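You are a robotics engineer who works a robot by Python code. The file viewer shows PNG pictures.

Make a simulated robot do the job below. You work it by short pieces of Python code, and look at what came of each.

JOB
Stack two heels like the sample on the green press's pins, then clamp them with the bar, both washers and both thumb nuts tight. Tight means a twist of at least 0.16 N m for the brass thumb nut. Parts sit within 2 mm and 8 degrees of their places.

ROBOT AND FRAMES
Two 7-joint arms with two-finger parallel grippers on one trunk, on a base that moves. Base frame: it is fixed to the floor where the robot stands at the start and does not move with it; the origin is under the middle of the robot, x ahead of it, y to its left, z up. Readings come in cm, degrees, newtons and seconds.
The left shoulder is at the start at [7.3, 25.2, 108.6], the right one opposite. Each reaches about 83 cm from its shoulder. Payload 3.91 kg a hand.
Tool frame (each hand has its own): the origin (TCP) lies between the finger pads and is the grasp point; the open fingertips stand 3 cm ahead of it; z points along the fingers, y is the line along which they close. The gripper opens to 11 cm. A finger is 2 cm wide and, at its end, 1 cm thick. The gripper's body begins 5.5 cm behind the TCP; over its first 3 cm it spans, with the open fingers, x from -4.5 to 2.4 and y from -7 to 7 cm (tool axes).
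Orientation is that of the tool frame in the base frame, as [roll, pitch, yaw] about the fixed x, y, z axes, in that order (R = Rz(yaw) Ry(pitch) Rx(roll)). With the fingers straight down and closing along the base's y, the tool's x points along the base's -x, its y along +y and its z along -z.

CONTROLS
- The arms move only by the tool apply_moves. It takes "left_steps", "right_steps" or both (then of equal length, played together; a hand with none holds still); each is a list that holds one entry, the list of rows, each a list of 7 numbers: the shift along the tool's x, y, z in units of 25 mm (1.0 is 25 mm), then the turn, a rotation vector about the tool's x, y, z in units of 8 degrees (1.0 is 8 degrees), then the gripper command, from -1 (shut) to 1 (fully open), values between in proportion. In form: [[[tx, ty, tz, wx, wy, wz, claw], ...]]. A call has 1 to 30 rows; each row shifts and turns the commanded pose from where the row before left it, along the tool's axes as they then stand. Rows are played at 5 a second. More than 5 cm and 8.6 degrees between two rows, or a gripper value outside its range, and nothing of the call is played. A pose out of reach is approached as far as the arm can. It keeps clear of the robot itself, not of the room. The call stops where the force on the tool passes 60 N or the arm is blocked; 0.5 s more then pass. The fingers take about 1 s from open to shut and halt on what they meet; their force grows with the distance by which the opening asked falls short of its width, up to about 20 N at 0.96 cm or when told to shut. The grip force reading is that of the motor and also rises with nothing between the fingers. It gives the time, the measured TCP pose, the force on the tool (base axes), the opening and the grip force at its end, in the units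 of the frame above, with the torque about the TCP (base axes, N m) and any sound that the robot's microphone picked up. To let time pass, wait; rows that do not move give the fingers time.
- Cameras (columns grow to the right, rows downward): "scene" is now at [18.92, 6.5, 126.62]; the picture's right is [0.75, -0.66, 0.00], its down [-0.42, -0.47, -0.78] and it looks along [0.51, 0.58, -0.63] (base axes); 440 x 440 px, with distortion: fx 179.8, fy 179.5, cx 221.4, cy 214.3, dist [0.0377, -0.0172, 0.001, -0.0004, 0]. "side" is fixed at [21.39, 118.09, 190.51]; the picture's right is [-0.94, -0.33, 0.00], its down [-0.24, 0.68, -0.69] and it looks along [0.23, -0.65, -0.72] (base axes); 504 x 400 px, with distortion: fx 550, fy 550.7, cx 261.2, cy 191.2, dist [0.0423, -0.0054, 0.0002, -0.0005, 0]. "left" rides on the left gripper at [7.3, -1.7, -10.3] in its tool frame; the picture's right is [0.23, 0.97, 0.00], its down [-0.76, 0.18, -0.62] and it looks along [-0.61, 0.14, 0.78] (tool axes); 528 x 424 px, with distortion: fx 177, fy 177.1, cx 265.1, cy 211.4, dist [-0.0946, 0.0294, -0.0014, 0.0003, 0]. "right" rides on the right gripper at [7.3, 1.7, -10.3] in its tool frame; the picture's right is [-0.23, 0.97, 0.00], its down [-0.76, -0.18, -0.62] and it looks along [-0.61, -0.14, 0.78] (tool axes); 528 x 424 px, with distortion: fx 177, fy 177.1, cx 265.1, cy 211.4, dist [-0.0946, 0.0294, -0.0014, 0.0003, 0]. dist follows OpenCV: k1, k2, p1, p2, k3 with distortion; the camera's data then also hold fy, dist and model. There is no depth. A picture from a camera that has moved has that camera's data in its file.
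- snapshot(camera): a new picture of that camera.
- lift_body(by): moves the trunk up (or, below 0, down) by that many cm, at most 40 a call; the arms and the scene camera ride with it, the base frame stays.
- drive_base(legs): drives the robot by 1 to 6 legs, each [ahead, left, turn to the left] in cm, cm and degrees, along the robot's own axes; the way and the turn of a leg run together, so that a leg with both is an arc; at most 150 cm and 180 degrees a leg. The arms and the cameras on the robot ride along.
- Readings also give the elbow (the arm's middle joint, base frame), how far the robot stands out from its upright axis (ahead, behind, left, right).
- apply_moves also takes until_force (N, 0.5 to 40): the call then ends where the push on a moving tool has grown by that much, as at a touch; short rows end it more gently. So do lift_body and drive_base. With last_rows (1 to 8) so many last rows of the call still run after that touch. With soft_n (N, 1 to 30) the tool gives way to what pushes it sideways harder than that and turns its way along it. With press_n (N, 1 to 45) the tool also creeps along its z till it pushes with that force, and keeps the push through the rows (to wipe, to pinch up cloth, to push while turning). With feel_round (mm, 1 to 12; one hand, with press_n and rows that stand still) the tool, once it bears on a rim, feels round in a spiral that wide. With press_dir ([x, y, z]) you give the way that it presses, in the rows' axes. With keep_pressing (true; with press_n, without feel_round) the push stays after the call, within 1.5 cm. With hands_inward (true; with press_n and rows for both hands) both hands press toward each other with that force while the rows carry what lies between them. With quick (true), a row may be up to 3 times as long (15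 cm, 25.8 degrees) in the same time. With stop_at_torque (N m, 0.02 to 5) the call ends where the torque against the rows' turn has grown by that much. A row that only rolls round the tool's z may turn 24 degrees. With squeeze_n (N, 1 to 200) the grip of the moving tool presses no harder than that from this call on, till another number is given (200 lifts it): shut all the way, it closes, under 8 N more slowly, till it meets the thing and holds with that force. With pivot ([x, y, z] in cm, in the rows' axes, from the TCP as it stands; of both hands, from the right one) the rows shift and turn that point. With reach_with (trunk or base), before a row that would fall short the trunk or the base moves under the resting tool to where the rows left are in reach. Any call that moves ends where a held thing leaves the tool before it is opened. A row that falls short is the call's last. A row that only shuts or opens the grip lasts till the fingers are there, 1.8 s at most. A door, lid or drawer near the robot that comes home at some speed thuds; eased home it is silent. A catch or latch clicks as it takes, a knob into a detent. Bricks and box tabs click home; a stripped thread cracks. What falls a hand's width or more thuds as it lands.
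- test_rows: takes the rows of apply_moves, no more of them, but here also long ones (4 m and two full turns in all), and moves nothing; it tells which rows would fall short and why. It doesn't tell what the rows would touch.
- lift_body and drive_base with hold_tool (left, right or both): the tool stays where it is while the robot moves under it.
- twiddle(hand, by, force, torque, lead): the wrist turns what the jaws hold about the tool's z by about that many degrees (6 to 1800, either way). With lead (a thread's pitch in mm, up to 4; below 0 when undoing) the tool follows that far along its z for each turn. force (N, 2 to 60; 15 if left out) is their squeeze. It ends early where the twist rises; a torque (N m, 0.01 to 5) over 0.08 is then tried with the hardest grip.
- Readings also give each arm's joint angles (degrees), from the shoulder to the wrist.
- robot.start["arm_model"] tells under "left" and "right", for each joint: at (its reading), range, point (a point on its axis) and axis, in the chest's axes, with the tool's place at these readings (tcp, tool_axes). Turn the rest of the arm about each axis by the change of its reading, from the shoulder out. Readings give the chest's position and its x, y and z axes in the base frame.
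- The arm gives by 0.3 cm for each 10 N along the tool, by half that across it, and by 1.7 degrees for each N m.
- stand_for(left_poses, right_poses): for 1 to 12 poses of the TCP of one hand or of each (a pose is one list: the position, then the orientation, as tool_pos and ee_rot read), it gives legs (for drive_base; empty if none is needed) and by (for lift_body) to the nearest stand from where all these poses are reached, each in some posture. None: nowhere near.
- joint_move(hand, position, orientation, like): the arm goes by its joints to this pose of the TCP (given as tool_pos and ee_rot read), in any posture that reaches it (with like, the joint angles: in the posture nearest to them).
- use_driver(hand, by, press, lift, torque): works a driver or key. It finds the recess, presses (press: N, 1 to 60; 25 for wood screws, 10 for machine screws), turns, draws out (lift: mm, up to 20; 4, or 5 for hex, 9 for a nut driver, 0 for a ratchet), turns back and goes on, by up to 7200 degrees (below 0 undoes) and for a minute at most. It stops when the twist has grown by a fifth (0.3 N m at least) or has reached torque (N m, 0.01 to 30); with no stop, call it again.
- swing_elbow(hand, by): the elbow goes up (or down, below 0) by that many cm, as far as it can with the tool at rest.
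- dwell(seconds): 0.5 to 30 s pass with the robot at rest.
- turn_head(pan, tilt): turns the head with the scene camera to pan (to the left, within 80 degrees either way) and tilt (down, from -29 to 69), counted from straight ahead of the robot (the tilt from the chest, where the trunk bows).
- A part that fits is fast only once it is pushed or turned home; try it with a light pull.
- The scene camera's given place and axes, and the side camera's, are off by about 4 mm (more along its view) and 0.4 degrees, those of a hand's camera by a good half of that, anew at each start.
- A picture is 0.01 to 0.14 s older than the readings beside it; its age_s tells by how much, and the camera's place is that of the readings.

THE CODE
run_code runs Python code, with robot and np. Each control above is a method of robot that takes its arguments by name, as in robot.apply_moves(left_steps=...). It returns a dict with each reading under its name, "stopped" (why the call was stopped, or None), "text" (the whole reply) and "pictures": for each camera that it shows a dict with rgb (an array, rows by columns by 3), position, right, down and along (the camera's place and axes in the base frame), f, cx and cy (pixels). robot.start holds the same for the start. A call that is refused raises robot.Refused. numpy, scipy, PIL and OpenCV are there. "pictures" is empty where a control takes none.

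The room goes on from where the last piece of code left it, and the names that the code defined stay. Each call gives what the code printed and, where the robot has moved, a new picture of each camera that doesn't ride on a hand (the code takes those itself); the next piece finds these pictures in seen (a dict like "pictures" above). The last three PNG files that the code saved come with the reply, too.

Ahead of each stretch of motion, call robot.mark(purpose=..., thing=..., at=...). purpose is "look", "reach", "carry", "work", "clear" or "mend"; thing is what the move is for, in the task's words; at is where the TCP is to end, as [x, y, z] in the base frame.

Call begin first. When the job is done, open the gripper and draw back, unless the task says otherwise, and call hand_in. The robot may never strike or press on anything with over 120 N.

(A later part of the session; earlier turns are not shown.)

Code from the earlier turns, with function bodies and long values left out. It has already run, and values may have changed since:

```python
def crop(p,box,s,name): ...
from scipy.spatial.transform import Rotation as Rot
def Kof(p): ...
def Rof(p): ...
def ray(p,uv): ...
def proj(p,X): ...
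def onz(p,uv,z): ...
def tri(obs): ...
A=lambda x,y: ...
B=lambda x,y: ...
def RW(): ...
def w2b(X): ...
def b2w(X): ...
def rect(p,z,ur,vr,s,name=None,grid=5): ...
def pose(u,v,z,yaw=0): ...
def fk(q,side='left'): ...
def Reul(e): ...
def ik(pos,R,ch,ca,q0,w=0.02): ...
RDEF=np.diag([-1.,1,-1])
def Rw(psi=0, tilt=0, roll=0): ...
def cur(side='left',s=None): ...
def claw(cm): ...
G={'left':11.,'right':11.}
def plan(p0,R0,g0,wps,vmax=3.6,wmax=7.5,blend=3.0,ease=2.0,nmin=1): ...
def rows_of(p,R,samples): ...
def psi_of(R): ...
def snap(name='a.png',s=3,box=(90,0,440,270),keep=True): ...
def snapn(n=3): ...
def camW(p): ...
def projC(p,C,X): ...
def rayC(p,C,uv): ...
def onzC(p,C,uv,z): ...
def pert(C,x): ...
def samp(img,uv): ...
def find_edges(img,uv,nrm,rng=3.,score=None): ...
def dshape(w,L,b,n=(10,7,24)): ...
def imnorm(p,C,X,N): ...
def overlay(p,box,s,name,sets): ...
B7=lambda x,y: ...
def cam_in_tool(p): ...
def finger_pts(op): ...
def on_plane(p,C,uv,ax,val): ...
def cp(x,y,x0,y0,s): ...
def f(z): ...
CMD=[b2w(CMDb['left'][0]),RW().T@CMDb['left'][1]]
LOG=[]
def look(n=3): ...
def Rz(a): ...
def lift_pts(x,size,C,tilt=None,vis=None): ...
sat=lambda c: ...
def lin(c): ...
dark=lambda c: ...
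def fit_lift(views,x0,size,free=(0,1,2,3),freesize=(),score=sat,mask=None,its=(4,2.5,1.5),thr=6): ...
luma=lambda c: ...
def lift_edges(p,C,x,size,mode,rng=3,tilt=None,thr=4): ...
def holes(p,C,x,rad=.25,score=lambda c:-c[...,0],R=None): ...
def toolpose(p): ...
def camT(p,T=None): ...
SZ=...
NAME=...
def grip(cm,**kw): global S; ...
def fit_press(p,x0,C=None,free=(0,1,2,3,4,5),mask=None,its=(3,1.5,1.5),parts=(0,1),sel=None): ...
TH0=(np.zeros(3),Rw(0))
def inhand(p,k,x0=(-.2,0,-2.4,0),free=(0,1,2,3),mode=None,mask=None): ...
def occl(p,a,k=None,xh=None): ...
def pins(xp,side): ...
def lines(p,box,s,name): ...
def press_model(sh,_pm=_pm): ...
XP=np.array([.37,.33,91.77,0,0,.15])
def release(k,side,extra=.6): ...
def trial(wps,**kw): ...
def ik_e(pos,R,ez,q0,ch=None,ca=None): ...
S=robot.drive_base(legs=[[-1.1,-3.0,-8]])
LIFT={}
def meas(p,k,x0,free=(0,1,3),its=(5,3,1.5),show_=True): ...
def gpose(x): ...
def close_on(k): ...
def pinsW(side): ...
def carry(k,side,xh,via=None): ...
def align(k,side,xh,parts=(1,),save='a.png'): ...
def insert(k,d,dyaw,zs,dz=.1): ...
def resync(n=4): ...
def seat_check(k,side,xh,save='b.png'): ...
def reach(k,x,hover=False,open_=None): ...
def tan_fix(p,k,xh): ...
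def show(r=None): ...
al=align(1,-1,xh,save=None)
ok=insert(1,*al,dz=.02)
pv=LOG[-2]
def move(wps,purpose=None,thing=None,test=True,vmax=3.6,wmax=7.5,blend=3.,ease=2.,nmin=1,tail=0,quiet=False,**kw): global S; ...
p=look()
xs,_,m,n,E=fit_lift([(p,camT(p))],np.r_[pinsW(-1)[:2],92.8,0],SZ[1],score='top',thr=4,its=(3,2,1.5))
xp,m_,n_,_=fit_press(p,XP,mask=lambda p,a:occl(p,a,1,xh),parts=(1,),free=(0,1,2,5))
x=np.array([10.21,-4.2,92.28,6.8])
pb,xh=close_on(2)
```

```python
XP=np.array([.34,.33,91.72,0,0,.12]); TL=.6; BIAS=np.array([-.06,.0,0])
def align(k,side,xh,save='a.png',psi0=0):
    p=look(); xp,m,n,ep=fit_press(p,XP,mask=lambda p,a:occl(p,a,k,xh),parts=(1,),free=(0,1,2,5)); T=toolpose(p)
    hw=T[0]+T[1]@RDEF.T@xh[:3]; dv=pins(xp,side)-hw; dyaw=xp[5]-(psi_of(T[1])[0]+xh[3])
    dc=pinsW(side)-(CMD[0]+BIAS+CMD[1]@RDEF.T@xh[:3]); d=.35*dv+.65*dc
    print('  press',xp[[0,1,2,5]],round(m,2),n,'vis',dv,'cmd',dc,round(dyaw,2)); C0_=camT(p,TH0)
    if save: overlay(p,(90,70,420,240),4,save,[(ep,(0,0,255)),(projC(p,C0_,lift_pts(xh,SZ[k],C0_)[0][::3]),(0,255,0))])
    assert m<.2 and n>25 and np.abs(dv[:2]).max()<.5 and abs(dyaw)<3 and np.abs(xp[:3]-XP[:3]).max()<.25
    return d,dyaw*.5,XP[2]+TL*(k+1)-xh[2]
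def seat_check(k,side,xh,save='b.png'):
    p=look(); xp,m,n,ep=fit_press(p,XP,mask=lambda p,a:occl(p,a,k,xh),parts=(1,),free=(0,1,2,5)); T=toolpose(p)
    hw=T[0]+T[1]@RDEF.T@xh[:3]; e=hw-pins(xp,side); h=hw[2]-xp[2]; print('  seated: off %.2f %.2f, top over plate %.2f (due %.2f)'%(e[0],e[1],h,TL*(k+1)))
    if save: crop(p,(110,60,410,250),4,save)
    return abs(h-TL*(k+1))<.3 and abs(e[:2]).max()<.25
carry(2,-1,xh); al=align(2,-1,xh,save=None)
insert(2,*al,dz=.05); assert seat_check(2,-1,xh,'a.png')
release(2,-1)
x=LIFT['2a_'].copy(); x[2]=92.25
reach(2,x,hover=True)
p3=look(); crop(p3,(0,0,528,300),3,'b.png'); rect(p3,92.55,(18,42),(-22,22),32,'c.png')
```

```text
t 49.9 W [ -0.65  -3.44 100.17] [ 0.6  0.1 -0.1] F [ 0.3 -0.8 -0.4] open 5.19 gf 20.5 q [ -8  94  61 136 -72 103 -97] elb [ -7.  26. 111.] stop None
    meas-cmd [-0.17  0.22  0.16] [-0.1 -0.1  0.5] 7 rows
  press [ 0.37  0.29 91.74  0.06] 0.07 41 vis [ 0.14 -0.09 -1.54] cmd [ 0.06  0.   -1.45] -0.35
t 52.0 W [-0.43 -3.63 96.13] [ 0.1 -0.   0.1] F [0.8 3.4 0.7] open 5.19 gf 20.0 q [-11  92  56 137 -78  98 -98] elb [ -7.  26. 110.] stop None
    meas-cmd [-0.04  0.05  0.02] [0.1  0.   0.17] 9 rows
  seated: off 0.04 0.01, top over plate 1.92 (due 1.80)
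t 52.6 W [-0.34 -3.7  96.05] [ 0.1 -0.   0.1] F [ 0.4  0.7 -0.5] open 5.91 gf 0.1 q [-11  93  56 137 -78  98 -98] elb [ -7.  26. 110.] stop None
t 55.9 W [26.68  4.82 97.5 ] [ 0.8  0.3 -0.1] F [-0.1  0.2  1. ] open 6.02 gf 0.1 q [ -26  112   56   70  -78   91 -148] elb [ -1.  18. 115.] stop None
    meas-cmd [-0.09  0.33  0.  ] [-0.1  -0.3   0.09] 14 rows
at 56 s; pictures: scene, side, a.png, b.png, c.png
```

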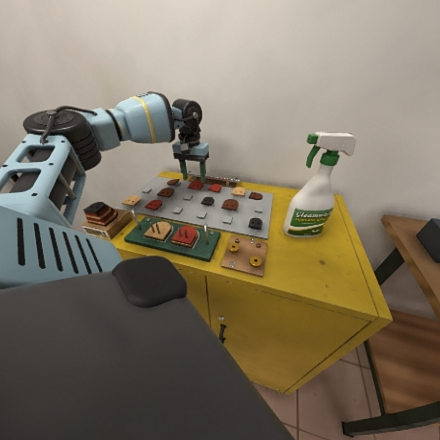

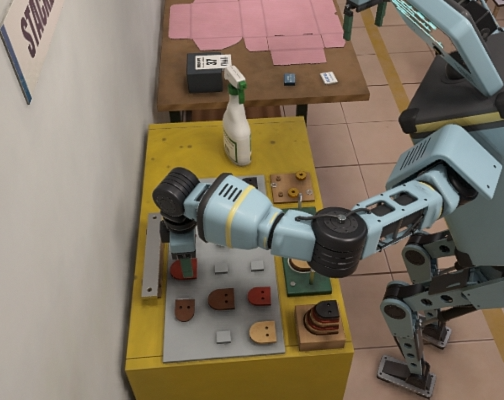

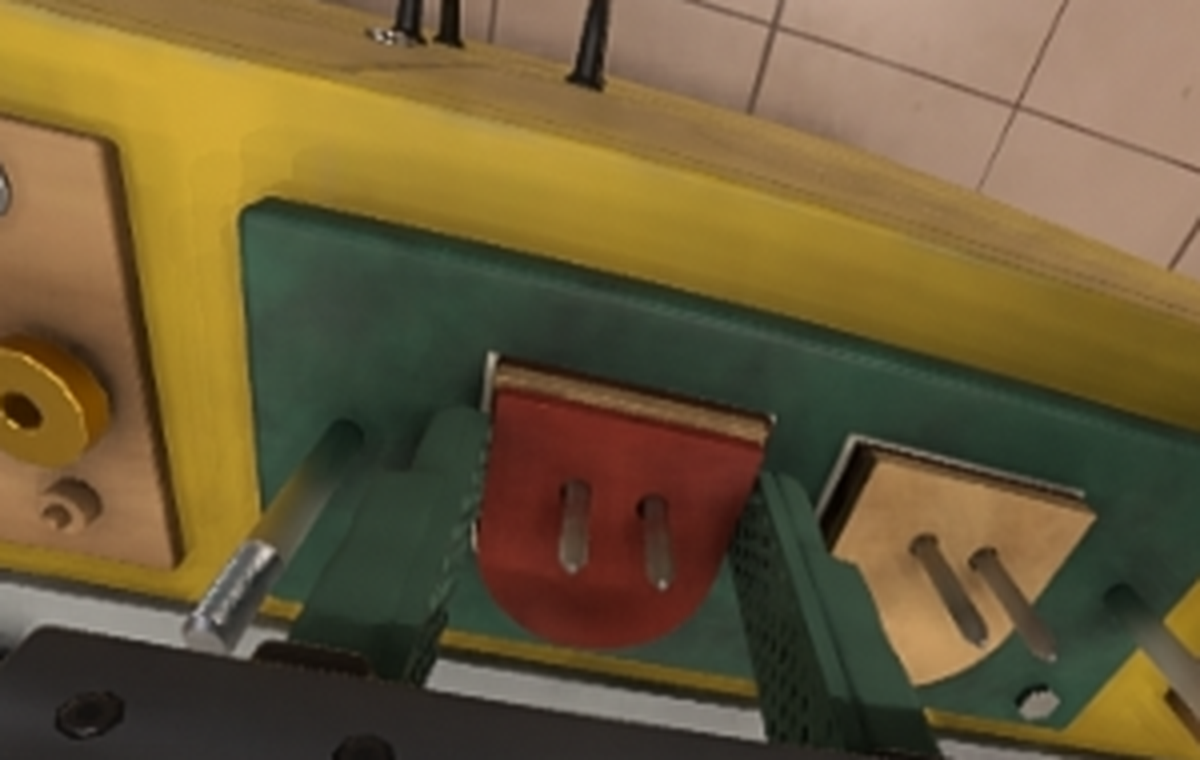

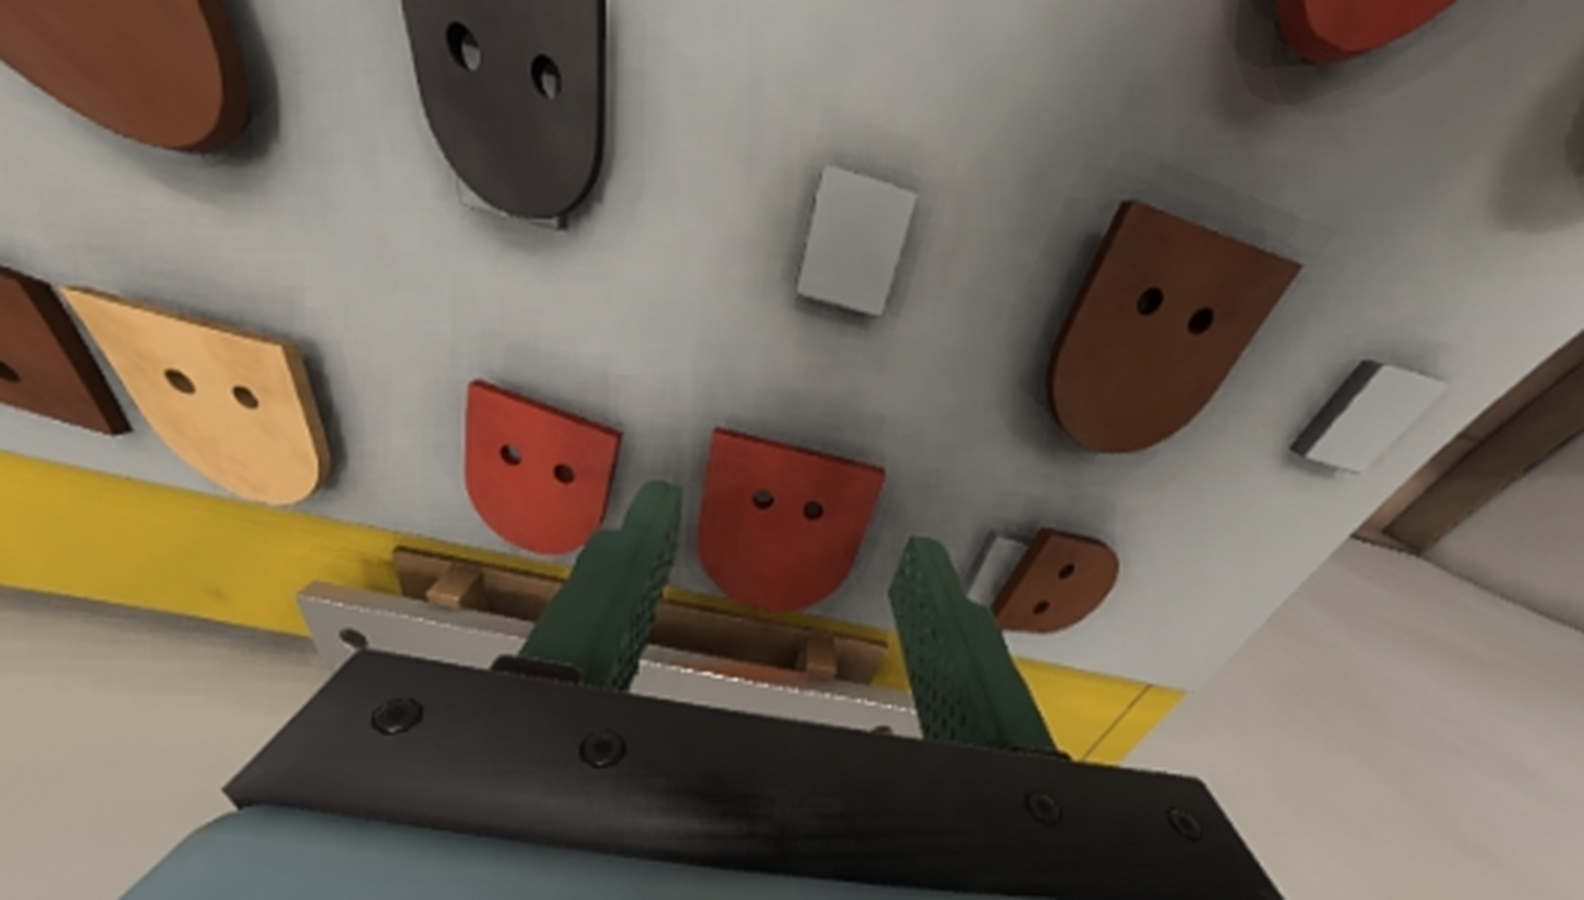

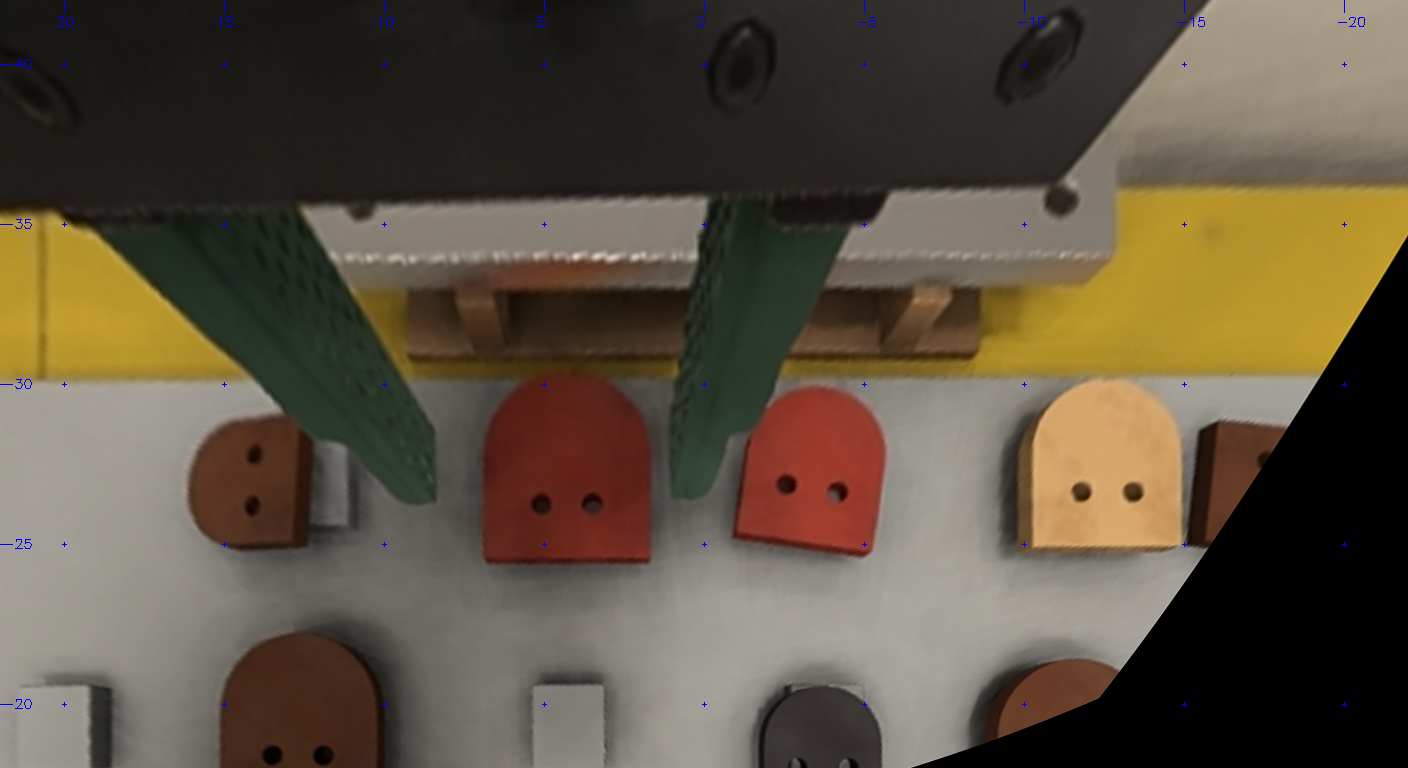

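```python
ZT=92.27
for key,k,x0 in (('2a',2,[26.6,4.5,ZT,0]),('5b',5,[27.0,-3.2,ZT,-8]),('4b',4,[26.9,-12.3,ZT,0]),('3a',3,[18.7,12.9,ZT,0])):
    LIFT[key]=meas(p3,k,x0); meas(p3,k,LIFT[key],free=(0,1,2,3),its=(2,1.5))
x=LIFT['2a']; g=gpose(x); w=SZ[2][0]
move([(g+[0,0,1.8],Rw(x[3]),G['left']),(g,Rw(x[3]),G['left'])],'reach',NAME[2],vmax=1.4,blend=1.)
pb,xh=close_on(2)
def pinsW(side): return pins(XP,side)+[0,.07 if side<0 else .02,0]
carry(2,1,xh); al=align(2,1,xh,save=None)
insert(2,*al,dz=.05); assert seat_check(2,1,xh,'a.png')
release(2,1)
x=LIFT['3a']; reach(3,x)
pb,xh=close_on(3); crop(pb,(110,60,410,280),4,'c.png')
```

```text
large red lift [26.6   4.5  92.27 -0.09] 0.1 35
large red lift [26.6   4.5  92.27 -0.09] 0.1 35
small red lift [27.06 -3.14 92.27 -8.38] 0.11 33
small red lift [27.06 -3.14 92.28 -8.35] 0.1 33
small tan lift [ 26.93 -12.38  92.27   0.08] 0.1 48
small tan lift [ 26.95 -12.41  92.24   0.1 ] 0.07 48
middle brown lift [18.76 12.93 92.27 -0.2 ] 0.11 47
middle brown lift [18.76 12.94 92.25 -0.21] 0.09 48
t 57.1 W [26.7   4.84 94.73] [ 0.1  0.3 -0.2] F [0.2 0.5 0. ] open 6.02 gf 0.0 q [ -30  111   57   72  -79   88 -148] elb [ -1.  18. 114.] stop None
    meas-cmd [-0.09  0.34  0.01] [-0.2  -0.3   0.22] 4 rows
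t 57.7 W [26.72  4.7  94.95] [ 0.1  0.3 -0.2] F [0.3 0.1 0.7] open 5.22 gf 20.3 q [ -30  111   57   72  -78   88 -148] elb [ -1.  19. 114.] stop None
in hand [-0.12  0.01 -2.48 -0.04] 0.15 46
t 60.3 W [-0.35  4.3  99.77] [ 0.1  0.3 -0.2] F [-0.1 -0.2  0. ] open 5.23 gf 20.3 q [ -13   78   73  135  -76  115 -110] elb [-12.  29. 105.] stop None
    meas-cmd [-0.05 -0.03 -0.18] [-0.2  -0.3  -0.03] 11 rows
  press [ 0.37  0.38 91.74  0.07] 0.07 46 vis [ 0.1   0.11 -1.32] cmd [ 0.06  0.   -1.45] -0.04
t 62.5 W [-0.33  4.43 96.13] [ 0.1  0.3 -0.2] F [ 0.1 -0.5 -0.8] open 5.23 gf 19.6 q [ -16   75   68  137  -82  111 -112] elb [-14.  29. 103.] stop None
    meas-cmd [-0.1   0.05  0.08] [-0.2  -0.3  -0.01] 9 rows
  seated: off 0.04 0.01, top over plate 1.95 (due 1.80)
t 63.1 W [-0.33  4.43 96.11] [ 0.1  0.3 -0.2] F [-0.3 -0.4  0.2] open 5.89 gf 0.0 q [ -16   75   68  137  -82  111 -112] elb [-14.  29. 103.] stop None
t 66.0 W [18.98 12.91 94.79] [0.2 0.2 0.2] F [ 0.6  0.6 -0.3] open 5.84 gf 0.0 q [ -17   90   58   90  -90   99 -147] elb [ -8.  27. 109.] stop None
    meas-cmd [ 0.01 -0.02  0.07] [ 0.2  -0.2   0.43] 12 rows
t 66.5 W [18.97 12.91 94.79] [0.2 0.2 0.2] F [-0.2 -0.  -0.4] open 4.93 gf 20.2 q [ -17   90   58   91  -90   99 -147] elb [ -8.  27. 109.] stop None
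in hand [-0.24  0.   -2.54 -0.15] 0.15 48
at 67 s; pictures: scene, side, a.png, c.png
```

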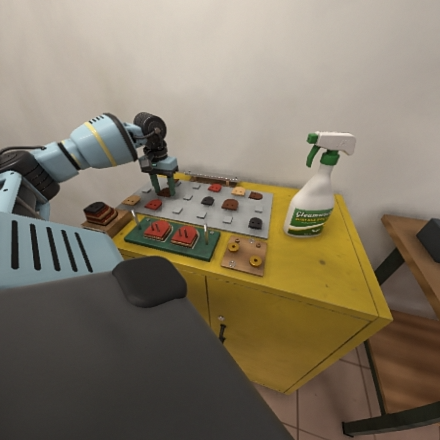

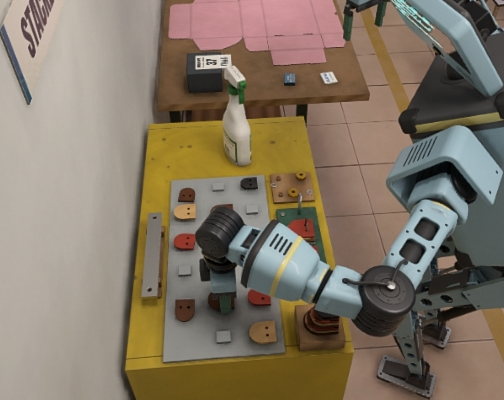

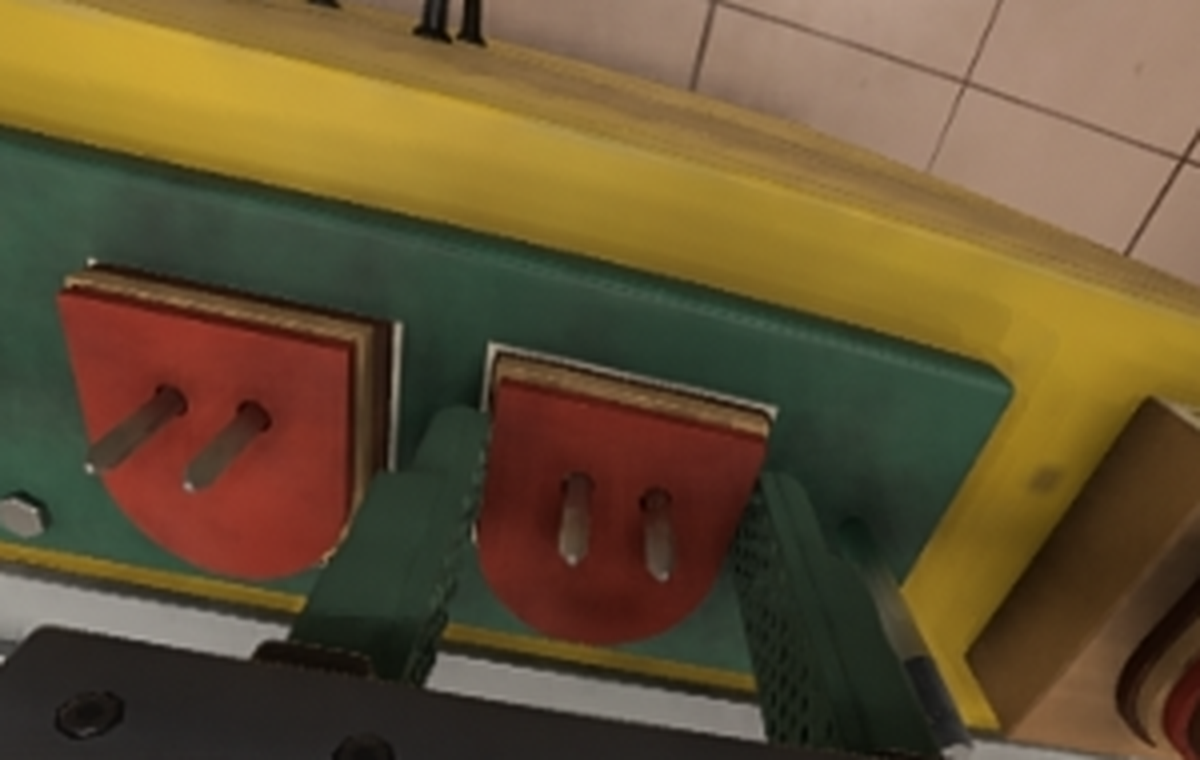

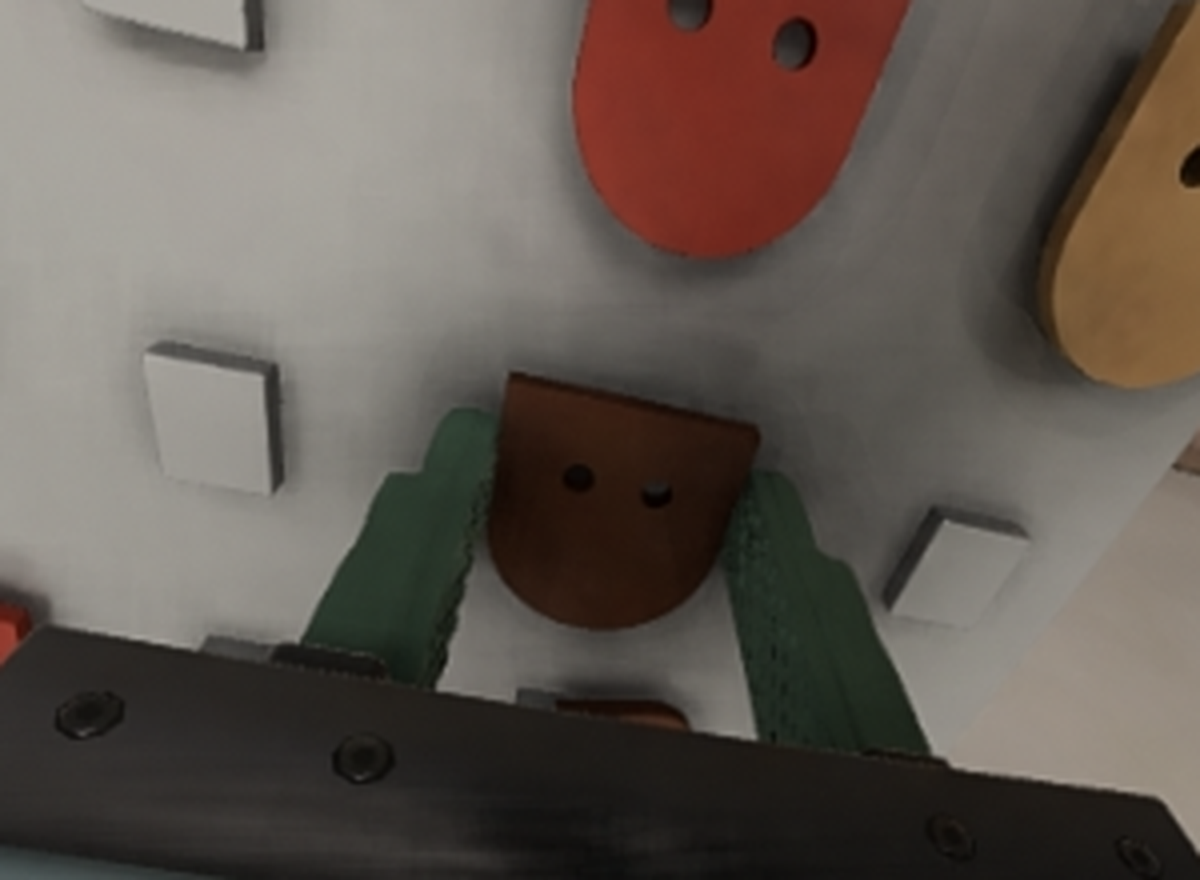

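```python
def place(k,side,xh,save='a.png'):
    carry(k,side,xh); al=align(k,side,xh,save=None)
    insert(k,*al,dz=.03); assert seat_check(k,side,xh,save)
    release(k,side)
place(3,1,xh,'a.png')
x=np.array([17.76,-11.23,ZT,1.0]); reach(3,x); pb,xh=close_on(3)
place(3,-1,xh,'b.png')
reach(4,LIFT['4b'],open_=SZ[4][0]+.95); pb,xh=close_on(4); xh=tan_fix(pb,4,xh); crop(pb,(60,40,410,280),4,'c.png')
```

```text
t 68.9 W [ -0.03   4.48 100.02] [0.2 0.2 0.2] F [ 0.6 -0.1 -0.5] open 4.9 gf 19.8 q [ -15   79   74  134  -75  115 -110] elb [-12.  29. 105.] stop None
    meas-cmd [0.15 0.13 0.01] [ 0.2  -0.2  -0.04] 10 rows
  press [ 0.27  0.35 91.74  0.16] 0.07 47 vis [-0.12 -0.05 -1.47] cmd [ 0.06  0.   -1.45] 0.1
t 70.8 W [-0.27  4.37 96.98] [0.2 0.5 0.1] F [2.1 0.4 0.9] open 4.9 gf 19.9 q [ -17   76   70  137  -81  112 -111] elb [-14.  30. 104.] stop None
    meas-cmd [-0.09  0.04  0.29] [ 0.1  -0.5  -0.09] 8 rows
  seated: off -0.04 0.00, top over plate 2.57 (due 2.40)
t 71.4 W [-0.22  4.47 96.71] [ 0.7 -0.1  0.1] F [-0.3  0.  -0.5] open 5.6 gf 0.1 q [ -17   76   70  136  -80  112 -111] elb [-14.  30. 104.] stop None
t 74.5 W [ 17.97 -11.1   94.83] [ 1.2 -0.2  0.1] F [ 0.6  0.5 -0.6] open 5.8 gf 0.1 q [ -33  119   63   94  -78   86 -117] elb [  1.  14. 115.] stop None
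    meas-cmd [0.01 0.13 0.11] [0.1  0.2  0.23] 13 rows
t 75.0 W [ 17.97 -11.11  94.83] [ 1.2 -0.2  0.1] F [0.3 0.3 0.4] open 4.91 gf 20.2 q [ -33  119   63   94  -78   86 -117] elb [  1.  14. 115.] stop None
in hand [-0.14 -0.04 -2.38 -0.23] 0.12 48
t 77.2 W [-0.37 -3.46 99.8 ] [0.6 0.1 0. ] F [ 0.3 -0.5 -0.6] open 4.88 gf 20.0 q [-12  94  65 135 -72 103 -97] elb [ -7.  26. 111.] stop None
    meas-cmd [-0.11  0.1  -0.05] [ 0.   -0.1   0.28] 9 rows
  press [ 0.36  0.31 91.72 -0.03] 0.08 40 vis [ 0.09 -0.09 -1.46] cmd [ 0.06  0.   -1.45] -0.34
t 79.1 W [-0.33 -3.5  96.49] [ 0.3 -0.   0. ] F [ 0.  -0.2  2.2] open 4.88 gf 20.0 q [-15  92  61 137 -78  99 -98] elb [ -7.  26. 110.] stop None
    meas-cmd [-0.13  0.09 -0.04] [0.   0.   0.15] 8 rows
  seated: off -0.02 0.09, top over plate 2.49 (due 2.40)
t 79.9 W [-0.28 -3.54 96.48] [0.1 0.1 0. ] F [ 0.   0.3 -0.1] open 5.59 gf 0.0 q [-15  92  61 137 -78  99 -98] elb [ -7.  26. 110.] stop None
t 83.2 W [ 27.12 -12.15  94.67] [ 0.2 -0.1 -0. ] F [-0.8 -0.1  0.9] open 5.59 gf 0.0 q [ -40  131   65   66  -75   86 -134] elb [  3.   8. 115.] stop None
    meas-cmd [-0.01  0.22 -0.05] [-0.    0.1   0.15] 14 rows
t 83.7 W [ 27.12 -12.15  94.68] [ 0.2 -0.   0. ] F [ 0.7 -0.4  0.3] open 4.57 gf 19.8 q [ -40  131   65   66  -75   86 -134] elb [  3.   8. 115.] stop None
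in hand [-0.14  0.02 -2.52  0.  ] 0.11 48
  holes [-0.11  0.02 -2.52  0.31] 1.619
at 84 s; pictures: scene, side, a.png, b.png, c.png
```

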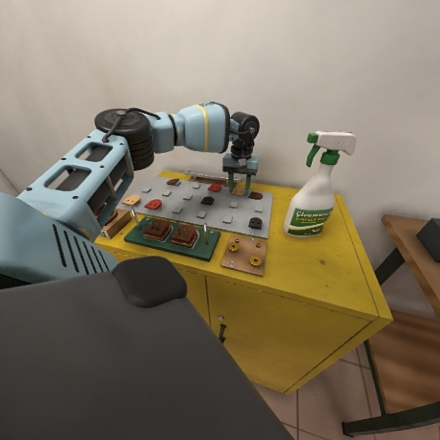

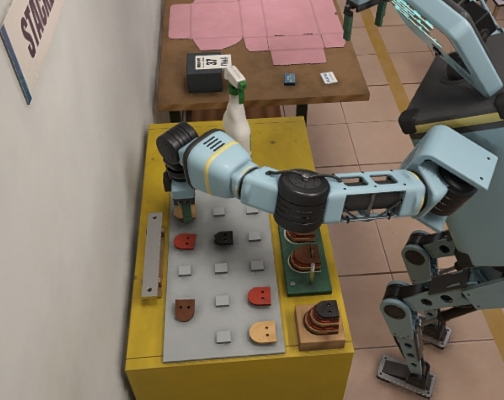

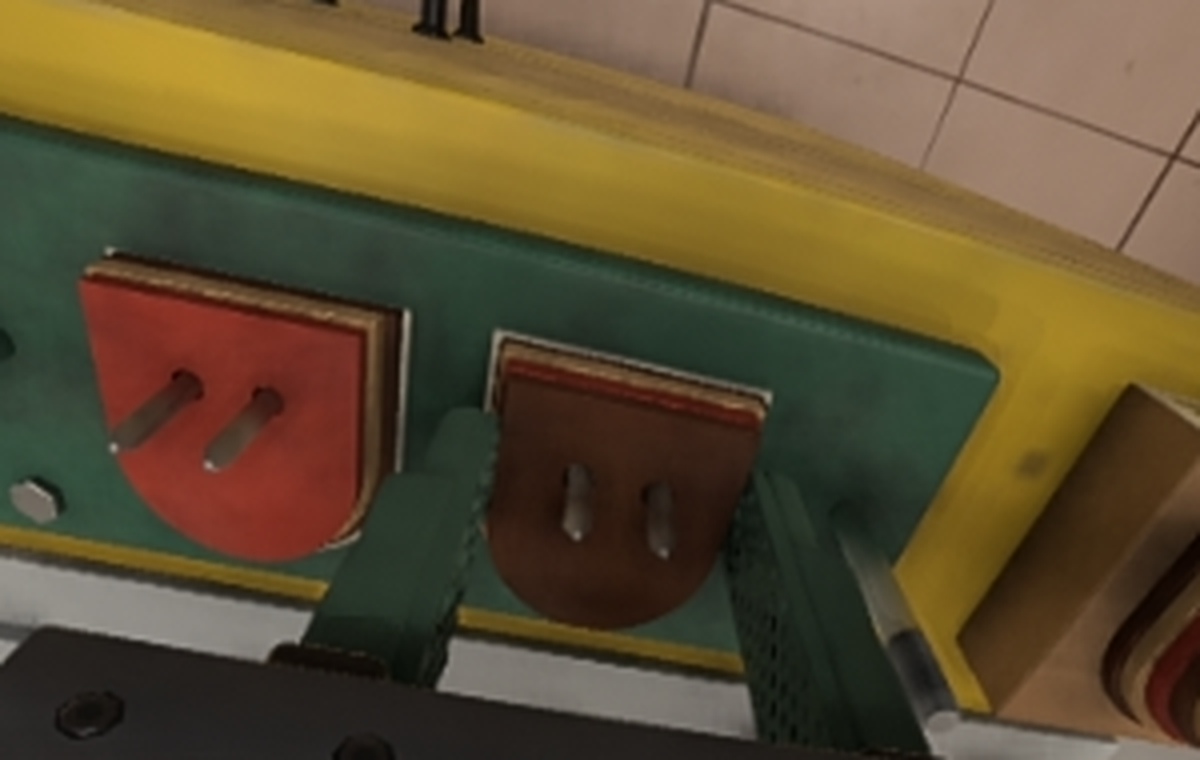

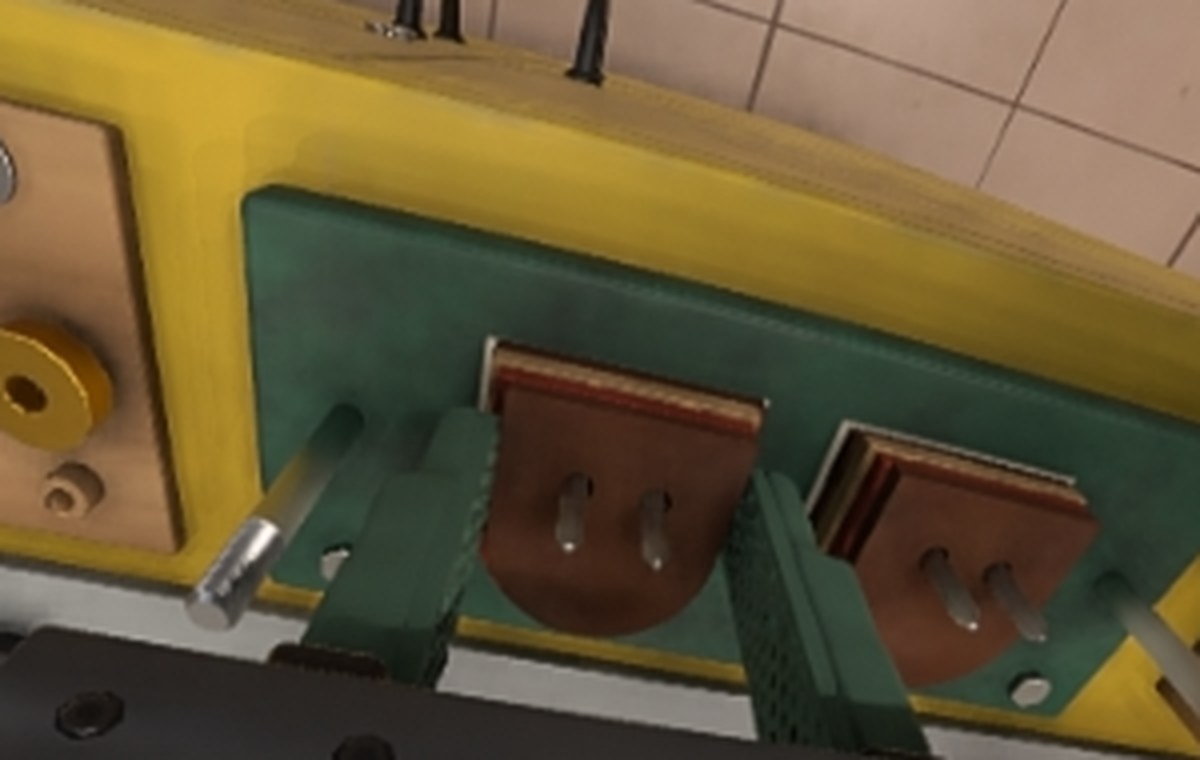

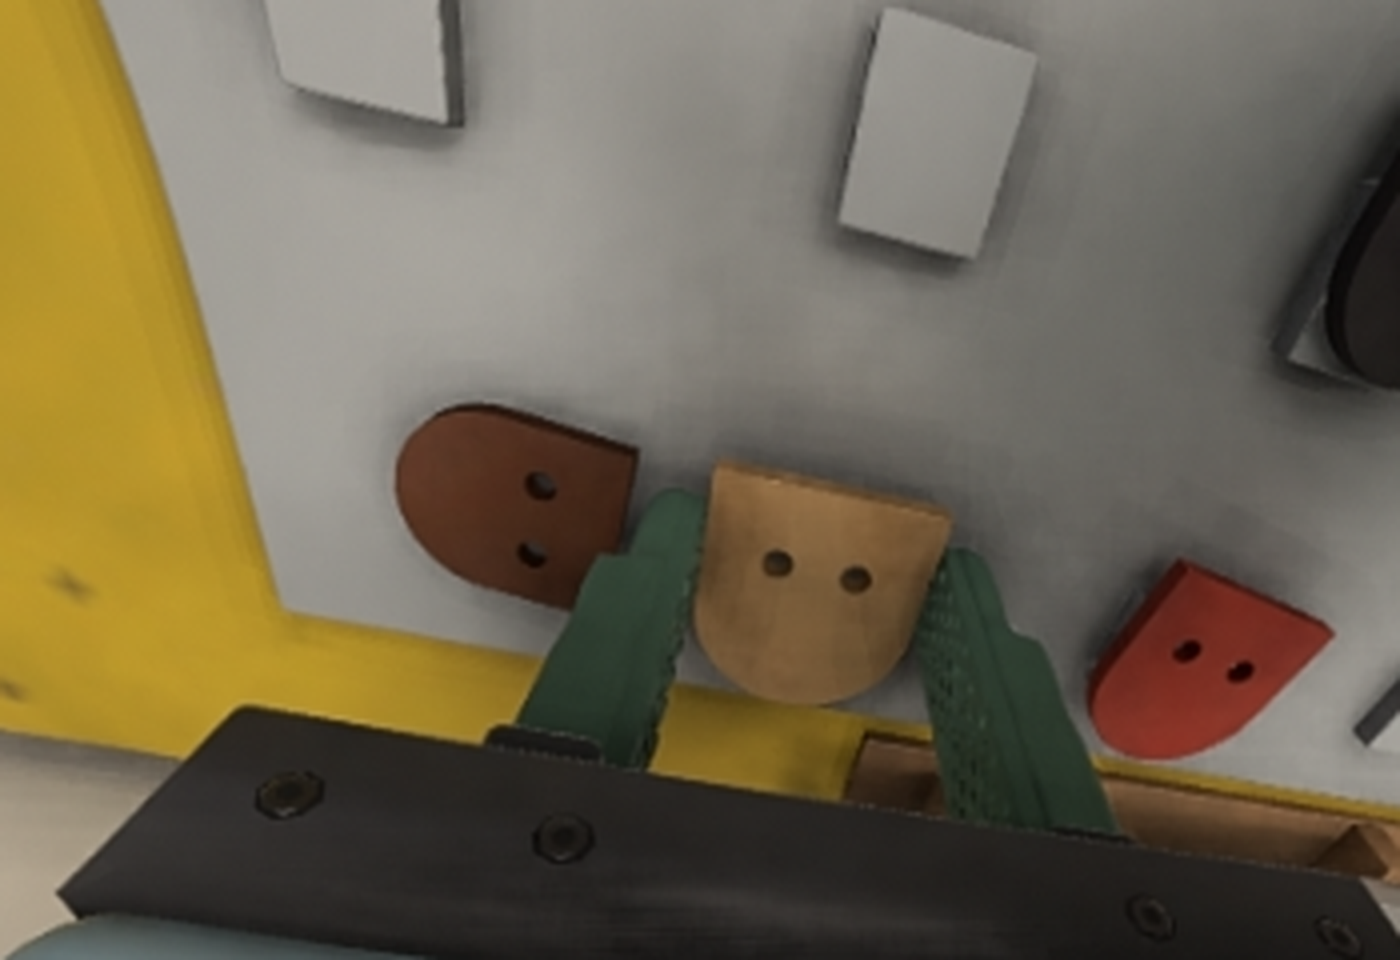

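```python
pS=pb
def pinsW(side): return pins(XP,side)+[0,.035 if side<0 else .02,0]
place(4,-1,xh,'a.png')
x=np.array([10.87,21.29,ZT,0.]); reach(4,x); pb,xh=close_on(4); xh=tan_fix(pb,4,xh)
place(4,1,xh,'b.png')
x=np.array([11.06,12.85,ZT,-2.8]); reach(5,x); pb,xh=close_on(5); crop(pb,(60,40,410,280),4,'c.png')
```

```text
t 86.5 W [-0.27 -3.55 99.95] [ 0.2 -0.   0. ] F [-0.7 -0.3  0.2] open 4.56 gf 19.9 q [-12  94  65 135 -72 103 -97] elb [ -7.  25. 111.] stop None
    meas-cmd [ 0.02  0.11 -0.04] [0.   0.   0.11] 12 rows
  press [ 0.33  0.33 91.65  0.1 ] 0.08 43 vis [-0.   -0.05 -1.48] cmd [ 0.06  0.   -1.45] -0.06
t 88.4 W [-0.18 -3.5  97.19] [0.1 0.  0. ] F [-0.5 -0.1 -0.8] open 4.56 gf 20.5 q [-14  93  62 136 -76 100 -98] elb [ -8.  26. 110.] stop None
    meas-cmd [ 0.07  0.17 -0.08] [-0.   -0.    0.04] 7 rows
  seated: off 0.04 0.11, top over plate 3.09 (due 3.00)
t 89.0 W [-0.18 -3.5  97.18] [0.1 0.  0. ] F [0.2 0.2 0.1] open 5.26 gf 0.0 q [-14  93  62 136 -76 100 -98] elb [ -8.  26. 110.] stop None
t 92.2 W [11.09 21.47 94.67] [ 0.1  0.  -0.1] F [ 0.3 -0.3 -0.1] open 5.49 gf 0.1 q [ -35   72   83  101  -94  106 -155] elb [-17.  31. 105.] stop None
    meas-cmd [ 0.02  0.18 -0.05] [-0.1  -0.    0.13] 14 rows
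t 92.8 W [11.1  21.47 94.67] [ 0.1  0.  -0.1] F [-0.7 -0.5  0. ] open 4.57 gf 20.5 q [ -35   72   83  102  -94  106 -155] elb [-17.  31. 105.] stop None
in hand [-0.1   0.01 -2.57  0.2 ] 0.18 27
  holes [-0.07  0.03 -2.57  0.31] 1.624
t 95.3 W [ -0.28   4.27 100.04] [ 0.1  0.  -0.1] F [0.  0.  0.2] open 4.56 gf 20.3 q [ -32   79   88  135  -75  111 -111] elb [-13.  30. 107.] stop None
    meas-cmd [ 0.08 -0.05 -0.  ] [-0.1  -0.    0.21] 10 rows
  press [ 0.26  0.39 91.82  0.02] 0.06 47 vis [-0.1   0.14 -1.39] cmd [ 0.06  0.   -1.45] -0.25
t 97.0 W [-0.16  4.46 97.3 ] [ 0.3  0.  -0.2] F [-0.8  0.7  0. ] open 4.56 gf 20.7 q [ -33   77   84  136  -79  108 -112] elb [-14.  30. 106.] stop None
    meas-cmd [ 0.19  0.09 -0.02] [-0.2  -0.    0.53] 7 rows
  seated: off 0.05 0.12, top over plate 3.05 (due 3.00)
t 98.0 W [-0.16  4.45 97.3 ] [ 0.3  0.  -0.2] F [-0.5  1.   0.1] open 5.29 gf 0.2 q [ -33   77   84  136  -79  108 -112] elb [-14.  30. 106.] stop None
t 100.5 W [11.38 13.08 94.57] [-2.7  0.2  0.2] F [-0.6  0.7  0.4] open 5.16 gf 0.1 q [ -37   78   81  109  -90  103 -142] elb [-14.  30. 106.] stop None
    meas-cmd [ 0.12  0.24 -0.15] [ 0.19 -0.21  0.13] 10 rows
t 101.0 W [11.36 13.02 94.9 ] [-2.7  0.2  0.2] F [0.5 0.3 0.9] open 4.22 gf 19.9 q [ -37   78   81  109  -90  104 -142] elb [-14.  30. 106.] stop None
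in hand [-0.23  0.03 -2.59 -0.85] 0.13 47
at 101 s; pictures: scene, side, a.png, b.png, c.png
```

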